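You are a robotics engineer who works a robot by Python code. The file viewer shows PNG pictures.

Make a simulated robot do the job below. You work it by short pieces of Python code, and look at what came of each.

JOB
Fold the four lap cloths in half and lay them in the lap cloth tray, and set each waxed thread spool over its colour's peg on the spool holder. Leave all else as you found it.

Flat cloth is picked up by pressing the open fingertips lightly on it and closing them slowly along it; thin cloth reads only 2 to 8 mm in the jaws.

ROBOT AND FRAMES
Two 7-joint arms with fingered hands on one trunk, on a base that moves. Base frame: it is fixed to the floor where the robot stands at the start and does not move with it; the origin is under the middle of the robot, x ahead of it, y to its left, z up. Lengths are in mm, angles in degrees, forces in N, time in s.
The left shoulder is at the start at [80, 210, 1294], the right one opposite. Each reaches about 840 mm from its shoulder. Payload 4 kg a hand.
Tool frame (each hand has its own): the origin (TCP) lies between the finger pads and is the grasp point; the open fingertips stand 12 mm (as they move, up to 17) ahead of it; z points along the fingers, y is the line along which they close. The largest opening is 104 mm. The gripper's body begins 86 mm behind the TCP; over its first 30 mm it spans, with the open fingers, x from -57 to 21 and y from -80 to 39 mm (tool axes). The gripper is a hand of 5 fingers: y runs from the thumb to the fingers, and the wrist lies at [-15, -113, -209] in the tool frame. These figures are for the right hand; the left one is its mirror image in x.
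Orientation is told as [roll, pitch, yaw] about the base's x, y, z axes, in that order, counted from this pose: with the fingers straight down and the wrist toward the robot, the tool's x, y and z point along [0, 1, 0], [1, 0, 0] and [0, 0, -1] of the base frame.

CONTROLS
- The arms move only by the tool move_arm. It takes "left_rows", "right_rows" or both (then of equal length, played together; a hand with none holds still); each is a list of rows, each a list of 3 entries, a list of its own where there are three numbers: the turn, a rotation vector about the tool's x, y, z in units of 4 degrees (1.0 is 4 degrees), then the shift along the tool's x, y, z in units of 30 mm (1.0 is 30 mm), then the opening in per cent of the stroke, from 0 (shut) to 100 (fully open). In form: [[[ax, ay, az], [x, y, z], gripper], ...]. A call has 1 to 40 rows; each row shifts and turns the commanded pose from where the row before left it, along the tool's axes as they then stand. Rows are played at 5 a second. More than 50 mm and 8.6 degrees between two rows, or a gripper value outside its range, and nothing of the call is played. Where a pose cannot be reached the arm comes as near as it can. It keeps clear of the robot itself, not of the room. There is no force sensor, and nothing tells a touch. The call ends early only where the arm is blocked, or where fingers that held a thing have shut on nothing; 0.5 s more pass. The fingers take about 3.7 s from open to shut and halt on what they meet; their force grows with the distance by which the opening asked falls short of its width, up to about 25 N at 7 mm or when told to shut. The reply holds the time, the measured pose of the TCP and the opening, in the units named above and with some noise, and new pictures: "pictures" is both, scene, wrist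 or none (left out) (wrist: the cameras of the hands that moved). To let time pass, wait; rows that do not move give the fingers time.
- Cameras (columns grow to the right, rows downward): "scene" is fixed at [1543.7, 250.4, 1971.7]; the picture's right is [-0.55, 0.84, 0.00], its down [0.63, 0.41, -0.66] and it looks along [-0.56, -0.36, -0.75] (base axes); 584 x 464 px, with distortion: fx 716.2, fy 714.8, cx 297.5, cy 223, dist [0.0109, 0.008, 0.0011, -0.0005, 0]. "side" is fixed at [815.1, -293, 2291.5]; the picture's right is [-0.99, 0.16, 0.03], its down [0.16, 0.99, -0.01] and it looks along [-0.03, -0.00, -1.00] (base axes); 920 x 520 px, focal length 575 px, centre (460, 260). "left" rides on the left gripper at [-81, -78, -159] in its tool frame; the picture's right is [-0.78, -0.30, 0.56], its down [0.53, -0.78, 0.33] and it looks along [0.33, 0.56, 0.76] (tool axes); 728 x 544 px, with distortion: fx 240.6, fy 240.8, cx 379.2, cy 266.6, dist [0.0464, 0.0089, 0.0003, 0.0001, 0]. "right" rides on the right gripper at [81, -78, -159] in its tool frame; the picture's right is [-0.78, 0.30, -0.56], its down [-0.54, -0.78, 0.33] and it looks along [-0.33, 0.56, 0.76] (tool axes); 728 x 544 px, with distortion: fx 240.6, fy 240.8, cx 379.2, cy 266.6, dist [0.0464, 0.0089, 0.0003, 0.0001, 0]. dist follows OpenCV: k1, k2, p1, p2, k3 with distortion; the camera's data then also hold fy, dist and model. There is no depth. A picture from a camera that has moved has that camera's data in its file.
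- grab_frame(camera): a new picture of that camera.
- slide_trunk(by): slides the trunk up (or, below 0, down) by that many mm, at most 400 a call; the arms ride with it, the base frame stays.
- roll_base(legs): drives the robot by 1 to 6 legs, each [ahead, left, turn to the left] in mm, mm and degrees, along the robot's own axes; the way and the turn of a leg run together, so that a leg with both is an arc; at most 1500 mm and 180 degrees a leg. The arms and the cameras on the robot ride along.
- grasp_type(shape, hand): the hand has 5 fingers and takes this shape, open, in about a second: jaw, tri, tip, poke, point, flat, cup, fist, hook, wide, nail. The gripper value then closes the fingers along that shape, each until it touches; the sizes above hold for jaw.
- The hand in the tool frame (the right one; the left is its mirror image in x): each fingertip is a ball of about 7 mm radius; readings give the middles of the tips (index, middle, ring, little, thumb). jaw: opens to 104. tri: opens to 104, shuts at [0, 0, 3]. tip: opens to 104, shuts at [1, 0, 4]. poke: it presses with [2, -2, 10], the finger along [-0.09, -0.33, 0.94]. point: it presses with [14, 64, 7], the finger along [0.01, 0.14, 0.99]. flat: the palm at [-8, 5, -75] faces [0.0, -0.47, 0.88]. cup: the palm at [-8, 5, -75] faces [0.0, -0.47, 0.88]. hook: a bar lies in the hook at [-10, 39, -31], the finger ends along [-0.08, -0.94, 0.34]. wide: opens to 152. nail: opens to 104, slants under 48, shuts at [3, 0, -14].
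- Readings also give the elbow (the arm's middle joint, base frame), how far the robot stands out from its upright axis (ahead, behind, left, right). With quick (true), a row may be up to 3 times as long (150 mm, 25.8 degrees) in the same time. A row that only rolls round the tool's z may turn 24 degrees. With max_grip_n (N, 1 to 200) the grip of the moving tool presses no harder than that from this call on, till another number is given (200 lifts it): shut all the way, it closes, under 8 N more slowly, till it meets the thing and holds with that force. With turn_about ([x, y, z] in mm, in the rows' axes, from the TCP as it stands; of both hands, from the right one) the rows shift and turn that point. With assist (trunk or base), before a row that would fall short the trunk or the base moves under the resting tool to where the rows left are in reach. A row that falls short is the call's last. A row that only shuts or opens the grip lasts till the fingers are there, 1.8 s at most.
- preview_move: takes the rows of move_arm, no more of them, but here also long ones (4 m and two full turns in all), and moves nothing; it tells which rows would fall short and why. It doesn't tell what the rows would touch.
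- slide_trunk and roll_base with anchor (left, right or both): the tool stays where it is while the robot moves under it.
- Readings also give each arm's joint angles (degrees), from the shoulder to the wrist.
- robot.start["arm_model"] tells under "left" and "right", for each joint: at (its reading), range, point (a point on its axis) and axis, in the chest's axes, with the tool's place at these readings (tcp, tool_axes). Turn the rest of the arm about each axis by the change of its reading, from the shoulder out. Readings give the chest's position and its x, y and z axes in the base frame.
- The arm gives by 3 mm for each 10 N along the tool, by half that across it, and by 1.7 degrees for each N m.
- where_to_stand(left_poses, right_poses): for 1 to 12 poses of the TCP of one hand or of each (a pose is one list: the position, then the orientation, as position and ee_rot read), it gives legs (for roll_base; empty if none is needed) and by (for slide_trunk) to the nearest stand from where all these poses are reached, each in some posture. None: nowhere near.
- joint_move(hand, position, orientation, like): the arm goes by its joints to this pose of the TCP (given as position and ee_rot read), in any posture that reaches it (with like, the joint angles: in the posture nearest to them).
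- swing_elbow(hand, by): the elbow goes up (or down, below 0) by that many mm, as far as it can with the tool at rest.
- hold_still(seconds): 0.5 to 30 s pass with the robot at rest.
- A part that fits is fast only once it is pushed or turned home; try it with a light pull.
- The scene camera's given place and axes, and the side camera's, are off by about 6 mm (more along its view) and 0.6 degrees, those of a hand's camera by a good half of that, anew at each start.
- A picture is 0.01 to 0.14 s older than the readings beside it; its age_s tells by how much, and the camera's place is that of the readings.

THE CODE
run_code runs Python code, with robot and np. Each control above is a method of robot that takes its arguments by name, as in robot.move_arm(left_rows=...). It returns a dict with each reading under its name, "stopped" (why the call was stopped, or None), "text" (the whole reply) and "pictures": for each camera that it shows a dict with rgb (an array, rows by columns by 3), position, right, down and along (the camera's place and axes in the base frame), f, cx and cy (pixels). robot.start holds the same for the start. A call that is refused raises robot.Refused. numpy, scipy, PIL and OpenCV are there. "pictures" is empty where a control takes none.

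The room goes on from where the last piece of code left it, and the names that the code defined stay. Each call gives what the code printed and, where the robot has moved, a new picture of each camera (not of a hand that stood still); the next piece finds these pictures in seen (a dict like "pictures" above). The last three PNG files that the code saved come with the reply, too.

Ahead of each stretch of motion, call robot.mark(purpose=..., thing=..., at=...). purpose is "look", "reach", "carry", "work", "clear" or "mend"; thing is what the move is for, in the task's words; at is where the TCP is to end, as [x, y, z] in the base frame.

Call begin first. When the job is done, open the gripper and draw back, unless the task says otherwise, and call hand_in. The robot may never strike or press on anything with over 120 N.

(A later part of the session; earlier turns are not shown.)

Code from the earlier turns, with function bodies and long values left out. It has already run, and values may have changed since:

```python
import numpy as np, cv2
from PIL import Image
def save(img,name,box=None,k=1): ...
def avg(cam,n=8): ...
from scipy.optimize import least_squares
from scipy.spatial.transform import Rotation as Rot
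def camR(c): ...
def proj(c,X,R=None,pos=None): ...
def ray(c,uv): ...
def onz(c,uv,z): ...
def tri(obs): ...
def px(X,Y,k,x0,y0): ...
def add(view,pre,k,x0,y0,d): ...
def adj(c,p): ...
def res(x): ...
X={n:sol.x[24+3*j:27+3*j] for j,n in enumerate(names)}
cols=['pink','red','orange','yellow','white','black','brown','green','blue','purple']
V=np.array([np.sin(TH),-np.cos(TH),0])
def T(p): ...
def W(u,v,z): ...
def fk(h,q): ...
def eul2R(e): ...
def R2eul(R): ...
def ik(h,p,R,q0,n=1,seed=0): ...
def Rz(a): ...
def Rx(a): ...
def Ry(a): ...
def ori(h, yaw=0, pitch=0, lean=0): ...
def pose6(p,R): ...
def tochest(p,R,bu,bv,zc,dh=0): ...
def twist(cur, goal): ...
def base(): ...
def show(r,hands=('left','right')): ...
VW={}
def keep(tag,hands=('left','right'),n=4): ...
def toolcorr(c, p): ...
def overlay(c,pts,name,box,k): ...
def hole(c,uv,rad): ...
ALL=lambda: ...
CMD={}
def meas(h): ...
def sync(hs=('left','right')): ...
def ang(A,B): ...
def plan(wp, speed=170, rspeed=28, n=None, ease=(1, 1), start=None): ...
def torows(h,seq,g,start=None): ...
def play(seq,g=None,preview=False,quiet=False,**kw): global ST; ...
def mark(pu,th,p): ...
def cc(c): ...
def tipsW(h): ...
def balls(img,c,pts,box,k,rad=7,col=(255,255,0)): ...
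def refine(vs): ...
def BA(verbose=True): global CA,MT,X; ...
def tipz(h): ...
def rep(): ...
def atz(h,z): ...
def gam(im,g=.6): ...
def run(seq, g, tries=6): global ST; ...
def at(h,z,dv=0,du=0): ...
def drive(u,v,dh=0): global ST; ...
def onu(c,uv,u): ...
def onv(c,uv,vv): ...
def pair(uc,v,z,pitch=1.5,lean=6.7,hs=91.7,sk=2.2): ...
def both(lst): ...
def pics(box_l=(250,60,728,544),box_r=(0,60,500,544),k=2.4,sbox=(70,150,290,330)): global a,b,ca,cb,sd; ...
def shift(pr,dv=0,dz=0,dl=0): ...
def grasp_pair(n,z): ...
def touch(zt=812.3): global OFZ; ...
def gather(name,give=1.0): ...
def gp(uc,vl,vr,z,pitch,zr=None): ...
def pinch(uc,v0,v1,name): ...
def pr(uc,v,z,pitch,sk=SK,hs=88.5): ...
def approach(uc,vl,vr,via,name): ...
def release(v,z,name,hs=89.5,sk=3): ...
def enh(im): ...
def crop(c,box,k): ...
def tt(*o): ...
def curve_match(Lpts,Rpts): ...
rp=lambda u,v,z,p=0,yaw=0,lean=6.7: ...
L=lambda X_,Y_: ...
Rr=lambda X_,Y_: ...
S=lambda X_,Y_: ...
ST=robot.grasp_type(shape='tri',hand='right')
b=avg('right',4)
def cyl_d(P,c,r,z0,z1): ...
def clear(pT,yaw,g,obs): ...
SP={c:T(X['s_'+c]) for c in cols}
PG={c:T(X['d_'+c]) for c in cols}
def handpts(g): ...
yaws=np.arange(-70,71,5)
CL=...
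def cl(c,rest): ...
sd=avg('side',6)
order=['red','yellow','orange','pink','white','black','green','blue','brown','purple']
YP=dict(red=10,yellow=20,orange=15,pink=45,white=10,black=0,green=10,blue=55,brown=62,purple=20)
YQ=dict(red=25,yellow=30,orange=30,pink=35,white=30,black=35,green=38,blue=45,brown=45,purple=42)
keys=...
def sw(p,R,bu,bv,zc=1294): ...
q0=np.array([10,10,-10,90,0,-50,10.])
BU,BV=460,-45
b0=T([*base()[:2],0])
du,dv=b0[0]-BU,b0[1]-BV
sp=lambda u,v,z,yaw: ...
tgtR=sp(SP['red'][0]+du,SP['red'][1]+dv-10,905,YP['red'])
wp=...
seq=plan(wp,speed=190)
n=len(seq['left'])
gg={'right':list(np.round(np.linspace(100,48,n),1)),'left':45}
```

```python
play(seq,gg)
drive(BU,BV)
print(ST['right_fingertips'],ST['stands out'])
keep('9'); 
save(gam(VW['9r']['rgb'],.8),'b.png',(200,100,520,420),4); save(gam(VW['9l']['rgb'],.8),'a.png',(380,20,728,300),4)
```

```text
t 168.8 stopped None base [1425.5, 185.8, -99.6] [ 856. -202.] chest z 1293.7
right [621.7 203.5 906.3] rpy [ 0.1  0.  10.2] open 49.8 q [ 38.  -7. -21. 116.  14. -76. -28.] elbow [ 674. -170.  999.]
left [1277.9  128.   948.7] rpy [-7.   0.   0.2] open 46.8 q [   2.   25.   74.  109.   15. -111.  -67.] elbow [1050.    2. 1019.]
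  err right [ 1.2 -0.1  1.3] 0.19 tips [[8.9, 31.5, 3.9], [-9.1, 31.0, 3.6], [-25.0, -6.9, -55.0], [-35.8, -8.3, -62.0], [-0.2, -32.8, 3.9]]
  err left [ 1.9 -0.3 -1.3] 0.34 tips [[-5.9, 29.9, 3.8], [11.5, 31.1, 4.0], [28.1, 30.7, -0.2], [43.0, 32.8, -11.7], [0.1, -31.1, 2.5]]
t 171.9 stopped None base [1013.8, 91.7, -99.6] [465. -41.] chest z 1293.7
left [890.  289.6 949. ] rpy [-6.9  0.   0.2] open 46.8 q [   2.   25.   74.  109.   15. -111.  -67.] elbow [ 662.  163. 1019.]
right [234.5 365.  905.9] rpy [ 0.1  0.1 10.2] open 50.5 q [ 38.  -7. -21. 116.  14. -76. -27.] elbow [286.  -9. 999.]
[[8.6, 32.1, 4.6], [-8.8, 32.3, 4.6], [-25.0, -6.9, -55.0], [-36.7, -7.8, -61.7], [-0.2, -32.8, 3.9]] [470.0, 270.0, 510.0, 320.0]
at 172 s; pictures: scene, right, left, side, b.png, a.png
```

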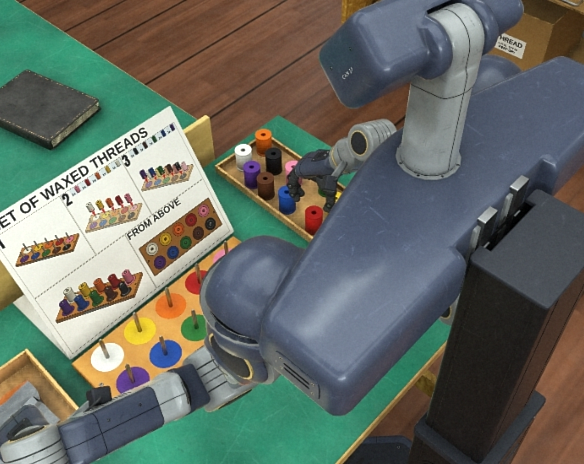

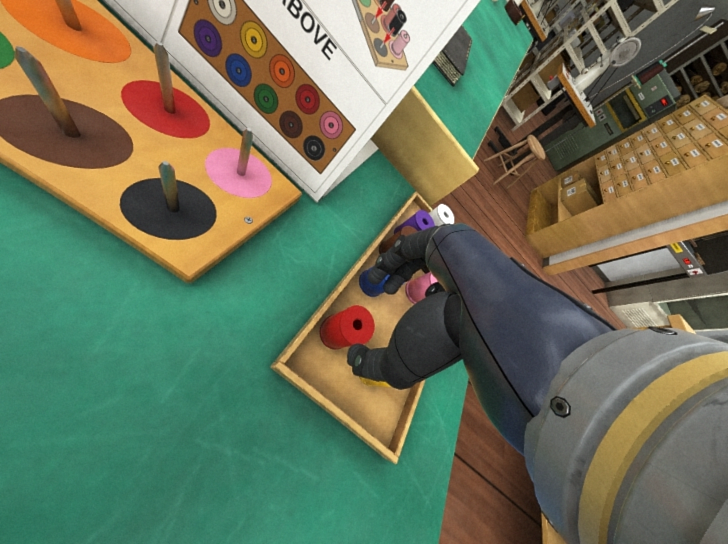

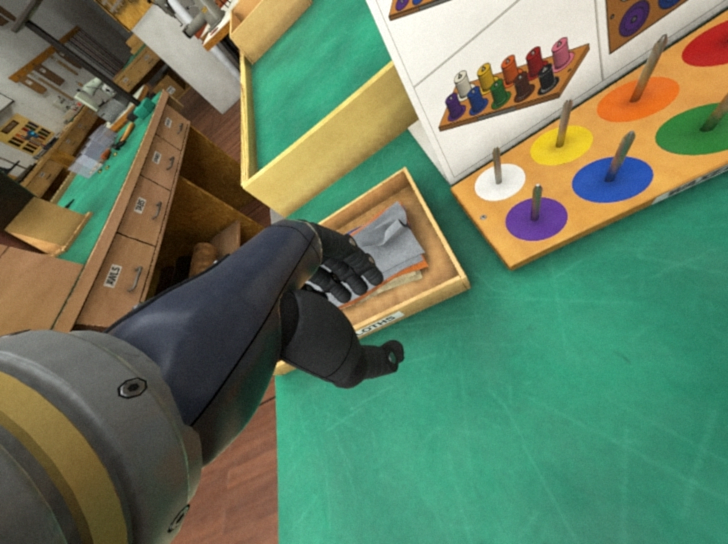

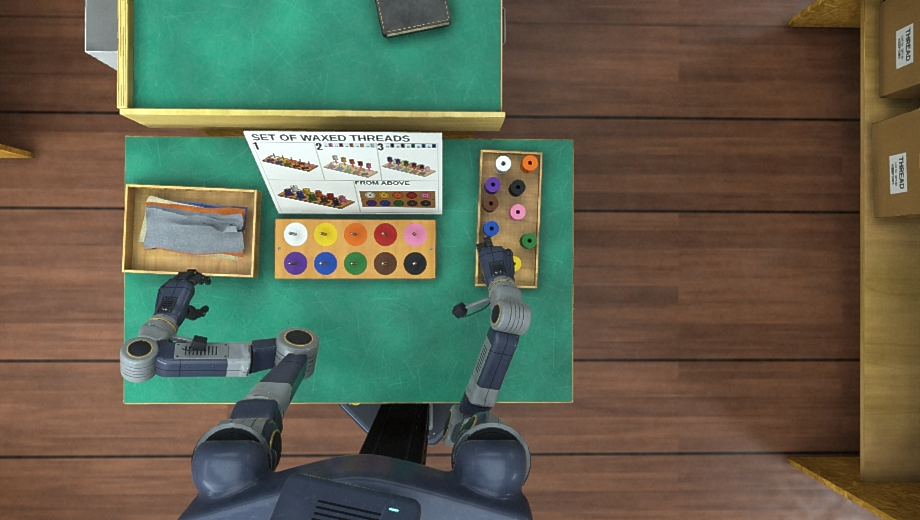

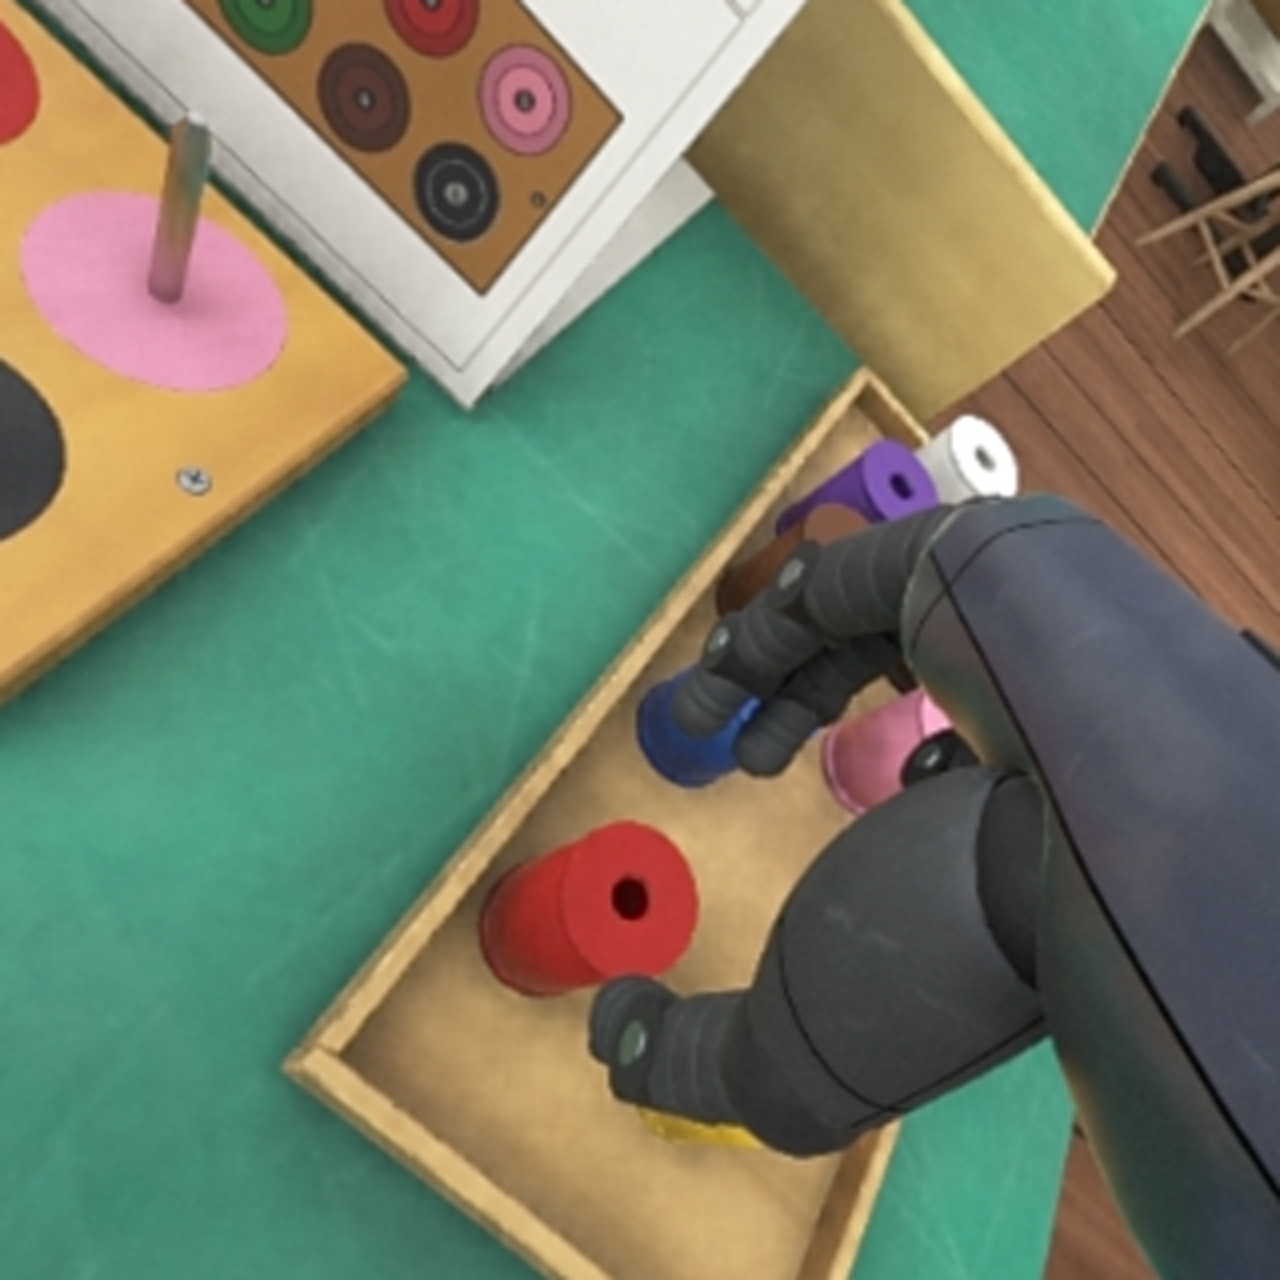

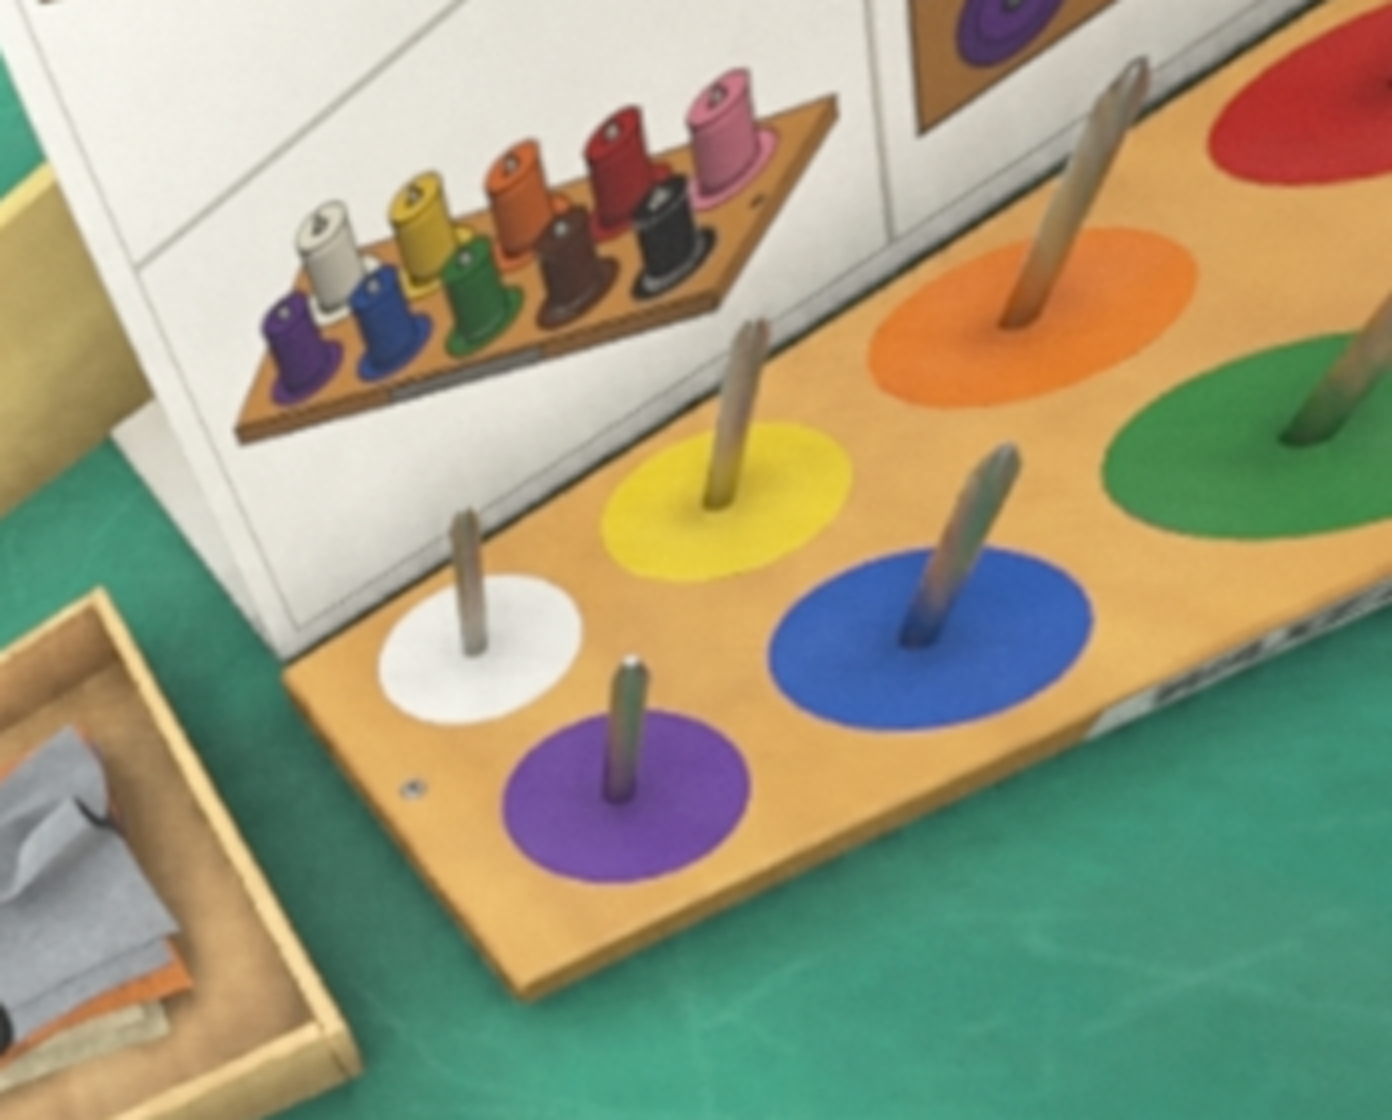

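```python
from scipy.ndimage import map_coordinates
def edgefit(c,ctr,r,z,span=4.,n=72,tol=.8,fixr=False,it=2,ang0=None):
    # fit a level circle at height z to colour edges; returns centre (table), radius, inliers
    img=c['f32']; ctr=np.array(ctr[:2],float)
    for _ in range(it):
        th=np.linspace(0,2*np.pi,n,endpoint=False) if ang0 is None else np.radians(np.linspace(*ang0,n)); s=np.linspace(-span,span,41); E=[]
        for t in th:
            d=np.array([np.cos(t),np.sin(t)]); P=np.array([W(*(ctr+(r+k)*d),z) for k in s]); uv=proj(c,P)
            if uv.min()<2 or uv[:,0].max()>img.shape[1]-3 or uv[:,1].max()>img.shape[0]-3: continue
            col=np.stack([map_coordinates(img[...,k],[uv[:,1],uv[:,0]],order=1) for k in range(3)],1)
            dv=col[-5:].mean(0)-col[:5].mean(0); m=np.linalg.norm(dv)
            if m<18: continue
            f=np.clip((col-col[:5].mean(0))@dv/m**2,0,1)
            k=span-np.trapezoid(f,s) if hasattr(np,'trapezoid') else span-np.trapz(f,s)
            E.append(ctr+(r+k)*d)
        E=np.array(E)
        if len(E)<12: return None
        so=least_squares(lambda x:np.linalg.norm(E-x[:2],axis=1)-(r if fixr else x[2]),[*ctr,r],loss='cauchy',f_scale=.3)
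        ctr=so.x[:2]; r=r if fixr else so.x[2]
    return ctr,r,int((np.abs(so.fun)<tol).sum())
for tag,cs_ in(('9r',['black','pink','red','brown']),('9l',['white','purple','yellow','blue','orange','green'])):
    c=cc(VW[tag])
    for k in cs_:
        f=edgefit(c,PG[k],29.5,819.5); print(tag,k,PG[k].round(1),(f[0]-PG[k][:2]).round(2),round(f[1],2),f[2])
c=cc(VW['9r'])
for k in('red','purple','white'):
    uv=hole(c,proj(c,X['s_'+k])[0],5 if k=='red' else 3.5); print(k,SP[k].round(1),(T(onz(c,uv,858)[0])-SP[k]).round(2))
print(edgefit(c,SP['red'],19.7,858,span=2.5))
overlay(c,[X['p_'+k] for k in cols]+[X['d_'+k] for k in cols]+[X['s_red']],'b.png',(0,0,400,360),3.5)
overlay(cc(VW['9l']),[X['p_'+k] for k in cols]+[X['d_'+k] for k in cols],'a.png',(440,10,728,260),5)
print({k:T(X['p_'+k]).round(1) for k in cols})
```

```text
9r black [411.6 363.7 819.7] [-0.39 -0.06] 29.59 68
9r pink [411.4 437.7 819.3] [-0.09 -0.25] 29.73 72
9r red [487.8 437.6 819.3] [-0.87 -0.3 ] 29.6 69
9r brown [487.8 363.4 819.6] [-1.02  0.2 ] 29.65 53
9l white [715.7 437.5 819.2] [ 0.68 -0.31] 29.94 70
9l purple [715.6 363.2 819.5] [0.77 0.06] 29.59 70
9l yellow [639.8 437.3 819.4] [ 0.71 -0.16] 29.73 69
9l blue [640.1 363.6 819.3] [ 0.35 -0.38] 29.55 69
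9l orange [563.8 437.4 819.2] [ 0.73 -0.21] 29.79 69
9l green [563.6 363.3 819.6] [ 0.97 -0.  ] 29.46 43
red [224.5 370.3 858.3] [-0.2   0.51 -0.26]
purple [216.  561.9 858.1] [-0.48  1.18 -0.09]
white [190.7 614.5 857.9] [-0.33  1.33  0.14]
(array([223.45, 371.41]), np.float64(18.90311082177191), 61)
{'pink': array([411.6, 437.6, 877. ]), 'red': array([486.8, 438.1, 876.8]), 'orange': array([562.9, 437.7, 875.9]), 'yellow': array([639.4, 437.8, 877.5]), 'white': array([715.4, 437.9, 876.6]), 'black': array([411.2, 364.3, 874.7]), 'brown': array([487. , 363.4, 876.5]), 'green': array([563. , 363.8, 876.1]), 'blue': array([639.1, 364. , 876.1]), 'purple': array([715.4, 363.9, 876.7])}
at 172 s; pictures: b.png, a.png
```

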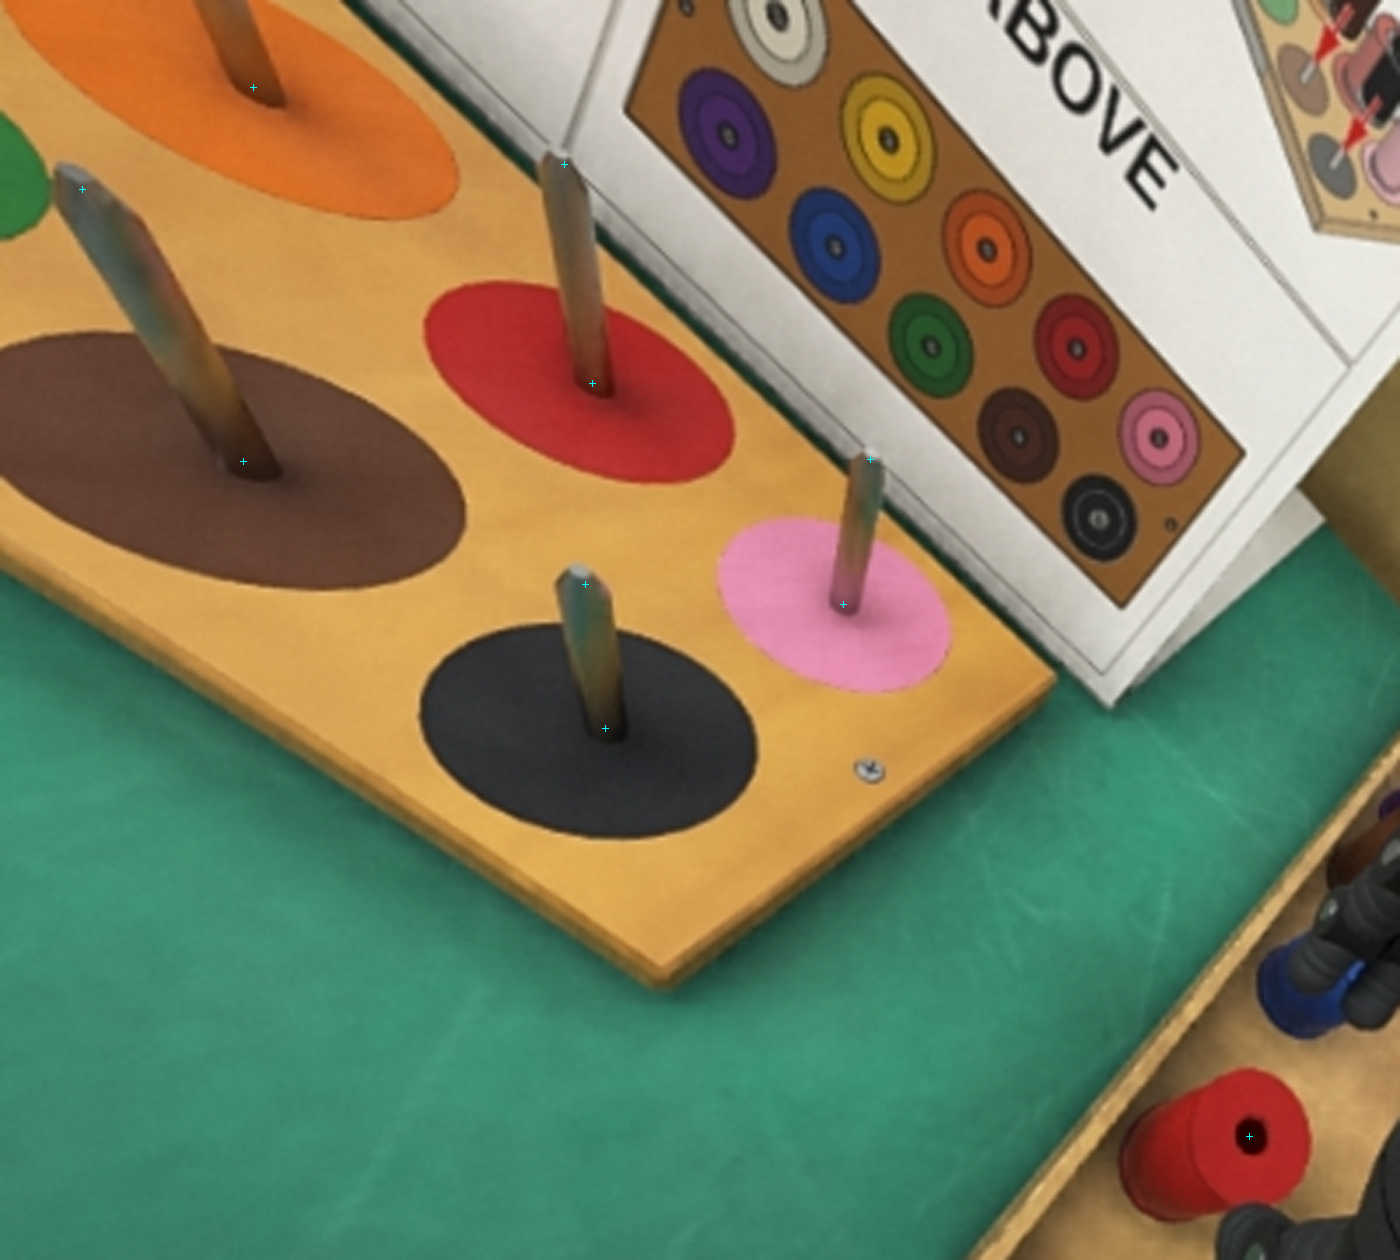

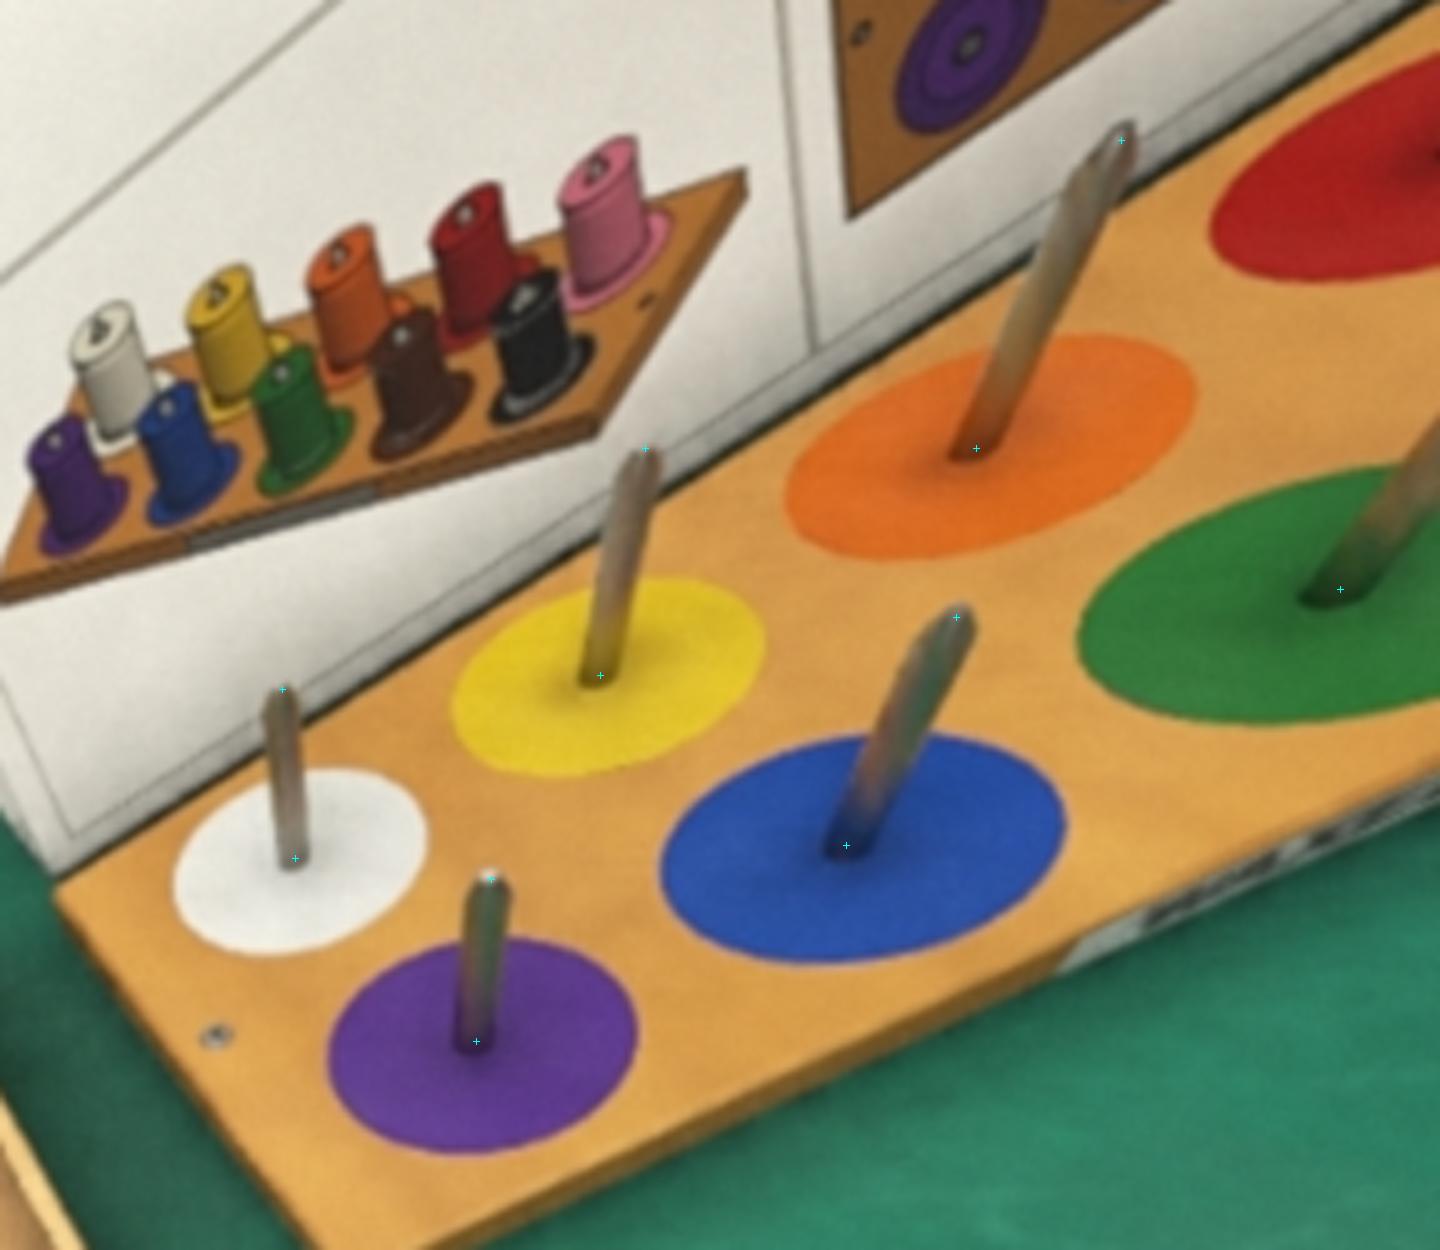

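```python
ZG=849.5
def tp(u,v,z,yaw,off=(0,0.4)):
    R=ori('right',yaw); return (W(u,v,z)-R@np.array([off[0],off[1],0]),R)
def err(h='right'):
    p,R=meas(h); return (T(p)-T(CMD[h][0])).round(2),np.degrees(Rot.from_matrix(CMD[h][1].T@R).as_rotvec()).round(2)
s=SP['red']+[-.2,.5,0]
seq=plan({'right':[tp(s[0],s[1],878,10),tp(s[0],s[1],ZG,10)]},speed=90)
play(seq,48,quiet=True); print(err(),ST['right_fingertips'])
def rv(n=4):
    c=avg('right',n); c['hand']='right'; return cc(c)
c=rv(); p,R=meas('right')
uv=hole(c,proj(c,X['s_red'])[0],6); q=onz(c,uv,858)[0]; print('hole',T(q).round(2),'tool',(R.T@(q-p)).round(2))
save(gam(c['rgb'],.7),'b.png',(300,240,460,400),7)
```

```text
(array([0.5, 0.1, 0.4]), array([ 0.1 ,  0.1 , -0.16])) [[8.6, 32.1, 4.6], [-8.8, 32.3, 4.6], [-25.0, -6.9, -55.0], [-36.7, -7.8, -61.7], [-0.2, -32.8, 3.9]]
hole [225.74 370.32 858.  ] tool [ 1.   -0.01 -8.1 ]
at 173 s; pictures: scene, right, side, b.png
```

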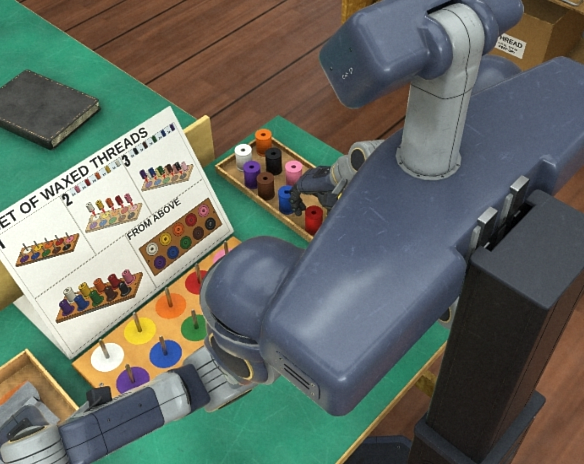

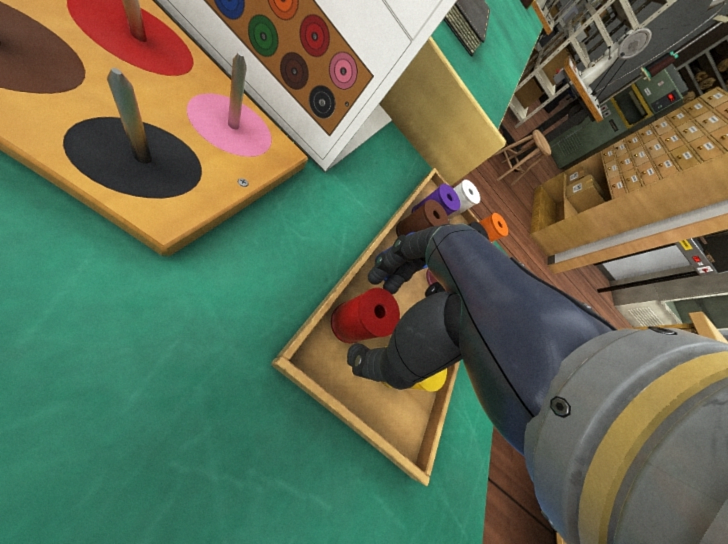

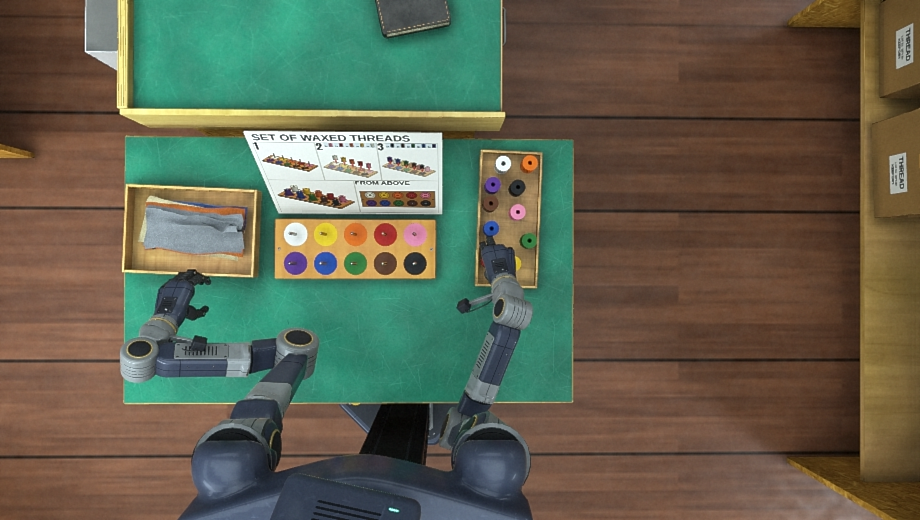

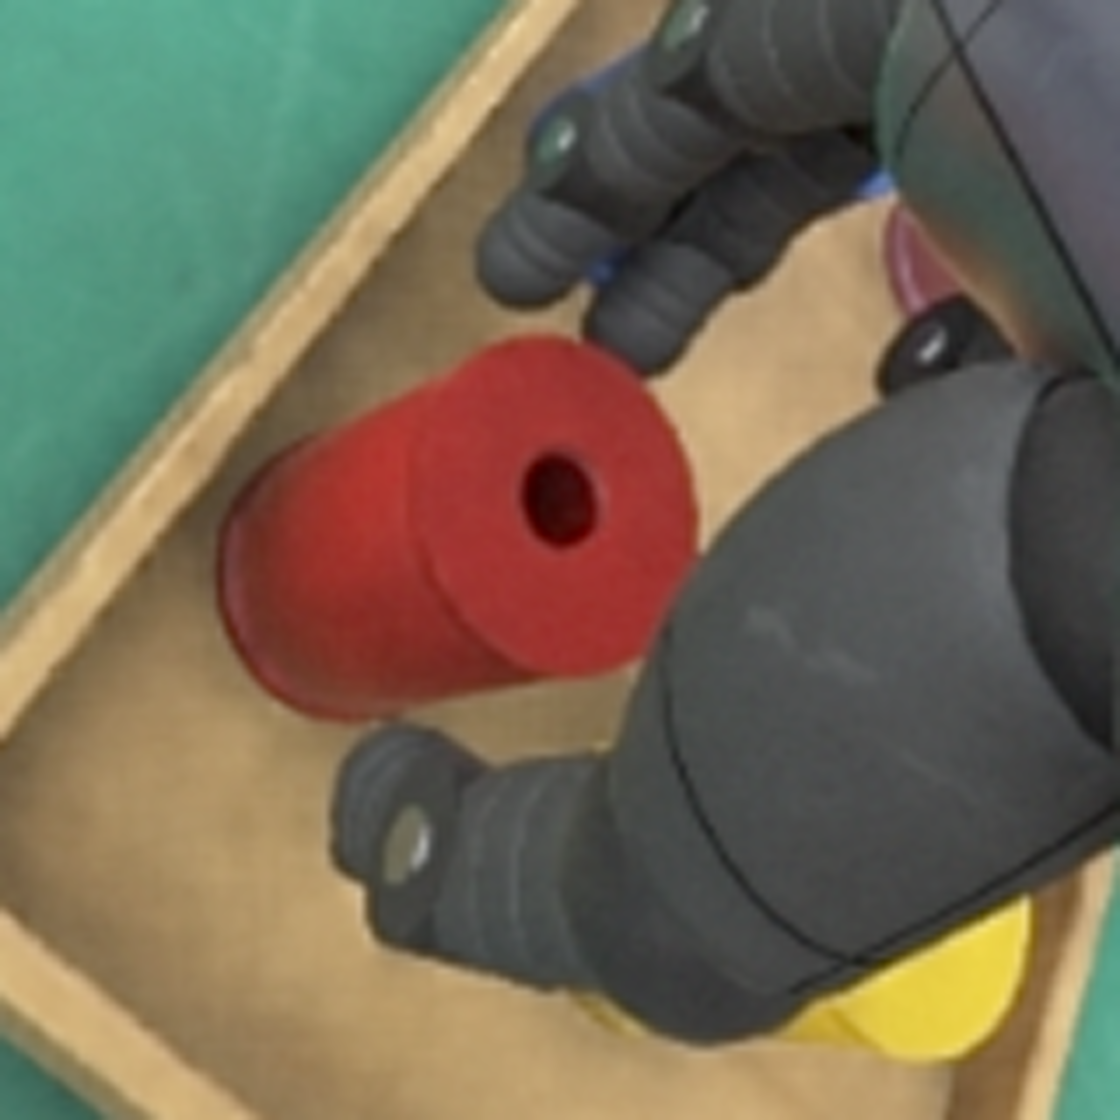

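```python
def circ(ctr,ax,r,th):
    e1=np.cross(ax,V); e1/=np.linalg.norm(e1); e2=np.cross(ax,e1)
    return ctr+r*(np.outer(np.cos(th),e1)+np.outer(np.sin(th),e2))
def spool_curves(c,top,bot,dims):
    rt,rh,rb,rw=dims; ax=(bot-top)/np.linalg.norm(bot-top); d=c['position']-top; d-=ax*(d@ax); D=np.linalg.norm(d); d/=D; e=np.cross(ax,d)
    ring=lambda ctr,r,th: ctr+r*(np.outer(np.cos(th),d)+np.outer(np.sin(th),e))
    out={'top':ring(top,rt,np.radians(np.linspace(85,275,40))),'hole':ring(top,rh,np.radians(np.linspace(0,345,24))),'bot':ring(bot,rb,np.radians(np.linspace(-75,75,34)))}
    t=np.arccos(rw/D); L=np.linalg.norm(bot-top)
    for nm,sg in(('s1',1),('s2',-1)): out[nm]=top+rw*(np.cos(t)*d+sg*np.sin(t)*e)+np.outer(np.linspace(9,L-10,14),ax)
    return out
def edges(c,P,span=2.6,minc=14):
    uv=proj(c,P); t=np.gradient(uv,axis=0); nrm=np.c_[t[:,1],-t[:,0]]; nrm/=np.linalg.norm(nrm,axis=1)[:,None]
    s=np.linspace(-span,span,27); out=[]
    for i in range(len(uv)):
        q=uv[i]+np.outer(s,nrm[i]); col=np.stack([map_coordinates(c['f32'][...,k],[q[:,1],q[:,0]],order=1,mode='nearest') for k in range(3)],1)
        dv=col[-3:].mean(0)-col[:3].mean(0); m=np.linalg.norm(dv)
        if m<minc: continue
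        f=np.clip((col-col[:3].mean(0))@dv/m**2,0,1); k=span-(f[1:]+f[:-1]).sum()/2*(s[1]-s[0])
        out.append((i,uv[i]+k*nrm[i],nrm[i]))
    return out
DIM=[19.5,5,19.5,18.3]; HS=52.
def fitspool(c,top,bot,free='xy',it=4,show=None,span=2.6):
    ax0=(bot-top)/np.linalg.norm(bot-top); e1=np.cross(ax0,V); e1/=np.linalg.norm(e1); e2=np.cross(ax0,e1)
    def un(x):
        t=top+x[0]*e1+x[1]*e2+x[4]*ax0; b_=bot+x[2]*e1+x[3]*e2+(x[4]+x[5])*ax0; return t,b_,np.array(DIM)+x[6:10]
    x=np.zeros(10); fr={'xy':[0,1,2,3],'xyz':[0,1,2,3,4],'dim':[0,1,5,6,7,8,9]}[free]
    for k in range(it):
        cu=spool_curves(c,*un(x)); E={n:edges(c,P,span if k<it-1 else 2.2) for n,P in cu.items()}
        def full(y):
            xx=np.zeros(10); xx[fr]=y
            if free=='dim': xx[2:4]=xx[0:2]
            return xx
        def f(y):
            cu=spool_curves(c,*un(full(y))); r=[]
            for n,e in E.items():
                if e: uv=proj(c,cu[n]); r+=[(uv[i]-q)@nn for i,q,nn in e]
            return np.r_[r,0.02*y]
        so=least_squares(f,x[fr],loss='cauchy',f_scale=.3); x=full(so.x)
    t,b_,dm=un(x)
    if show:
        uv0=proj(c,(t+b_)/2)[0].astype(int); box=(uv0[0]-70,uv0[1]-60,uv0[0]+70,uv0[1]+70); K=8
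        img=cv2.resize(gam(c['rgb'],.7)[box[1]:box[3],box[0]:box[2]],None,fx=K,fy=K,interpolation=cv2.INTER_CUBIC).copy()
        for n,P in spool_curves(c,t,b_,dm).items():
            for q in proj(c,P): cv2.circle(img,tuple(np.round((q-box[:2]+.5)*K-.5).astype(int)),2,(0,255,255),-1)
        Image.fromarray(img).save(show)
    return t,b_,dm,(int((np.abs(so.fun[:-len(fr)])<.5).sum()),len(so.fun)-len(fr))
t,b_,dm,q=fitspool(c,W(225.7,370.3,858),W(225.7,370.3,806),'dim',show='b.png'); print(T(t),T(b_),dm,q)
t2,b2,dm2,q2=fitspool(cc(VW['9r']),W(224.5,370.6,858),W(224.5,370.6,806),'dim',show='a.png'); print(T(t2),T(b2),dm2,q2)
```

```text
[224.19 370.95 858.  ] [224.19 370.95 806.35] [19.08  5.22 18.87 18.11] (116, 126)
[223.74 371.1  858.  ] [223.74 371.1  805.23] [19.15  5.15 18.65 18.  ] (121, 126)
at 173 s; pictures: b.png, a.png
```

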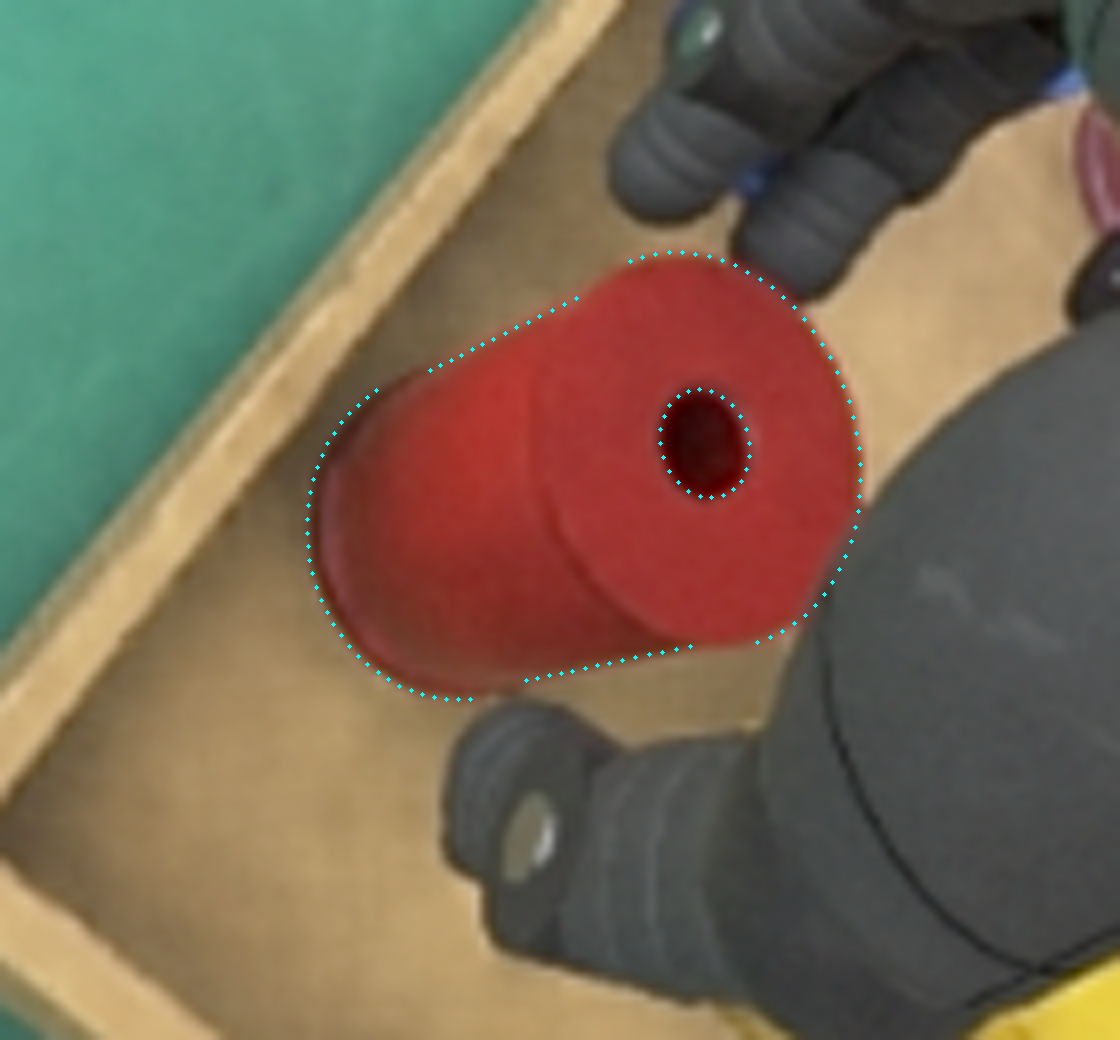

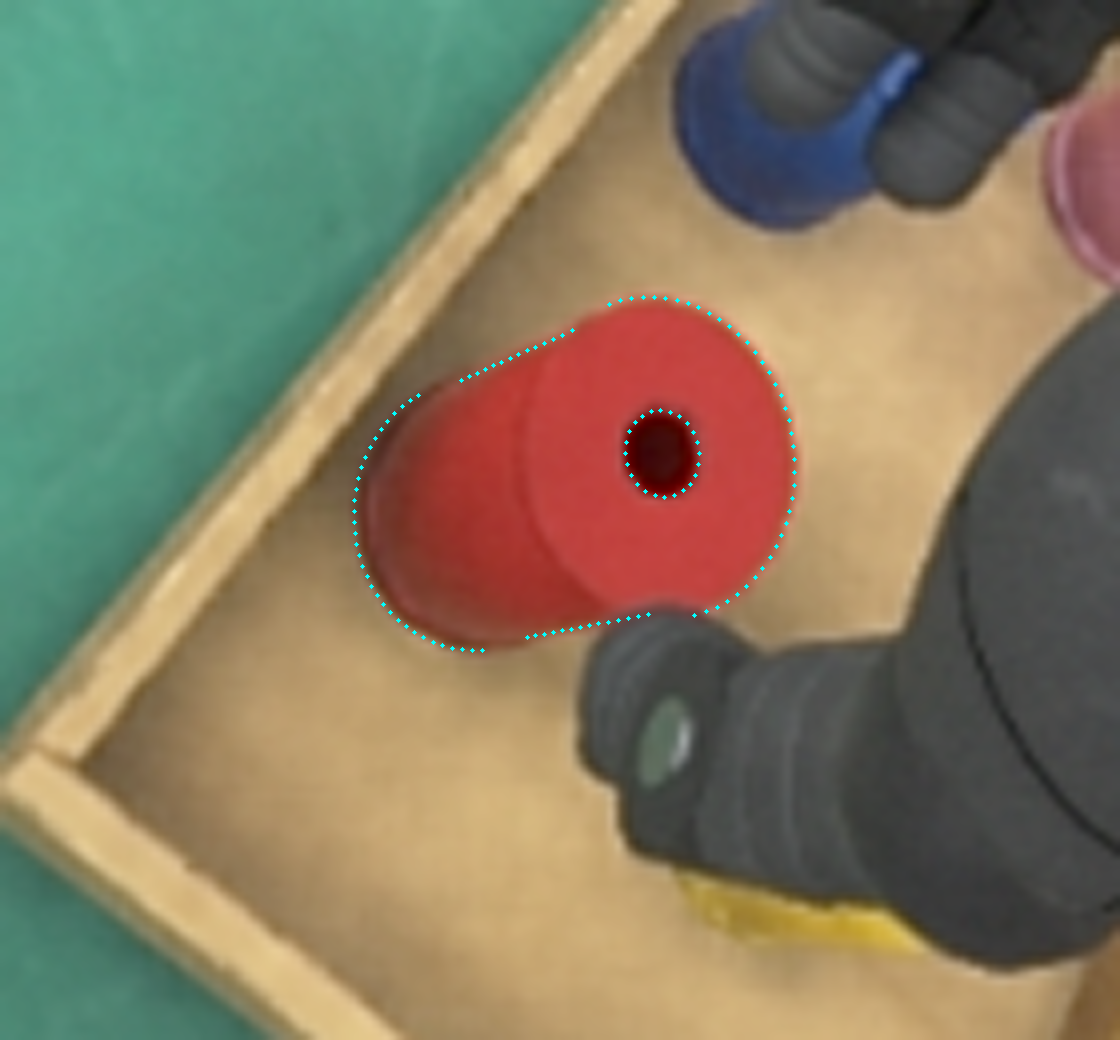

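```python
DIM=[19.1,5.2,18.8,18.1]; HS=52.
play({'right':[CMD['right']]},0,quiet=True,max_grip_n=8); print(ST['clock'],ST['right_opening'],err(),ST['right_fingertips'])
def inhand(top0,bot0,free='xy',show='b.png'):
    c=rv(); p,R=meas('right'); t,b_,dm,q=fitspool(c,p+R@np.array(top0),p+R@np.array(bot0),free,show=show,it=5)
    tt_,bt=R.T@(t-p),R.T@(b_-p); print('in hand: top',tt_.round(2),'bottom',bt.round(2),q,'| table top',T(t).round(1),'bottom',T(b_).round(1)); return tt_,bt,c
zt=meas('right')[0][2]-858
IT,IB,c=inhand([0,0,zt],[0,0,zt+52])
```

```text
175.8 30.4 (array([0.97, 0.43, 0.1 ]), array([ 0.  ,  0.1 , -0.16])) [[9.3, 20.3, 3.4], [-9.3, 20.9, 3.5], [-25.3, -5.1, -65.0], [-37.6, -5.9, -70.1], [0.1, -25.1, 2.7]]
in hand: top [-0.9  -0.86 -8.4 ] bottom [-1.   -0.99 43.6 ] (105, 119) | table top [224.2 370.1 858. ] bottom [224.1 370.  806. ]
at 176 s; pictures: scene, right, side, b.png
```

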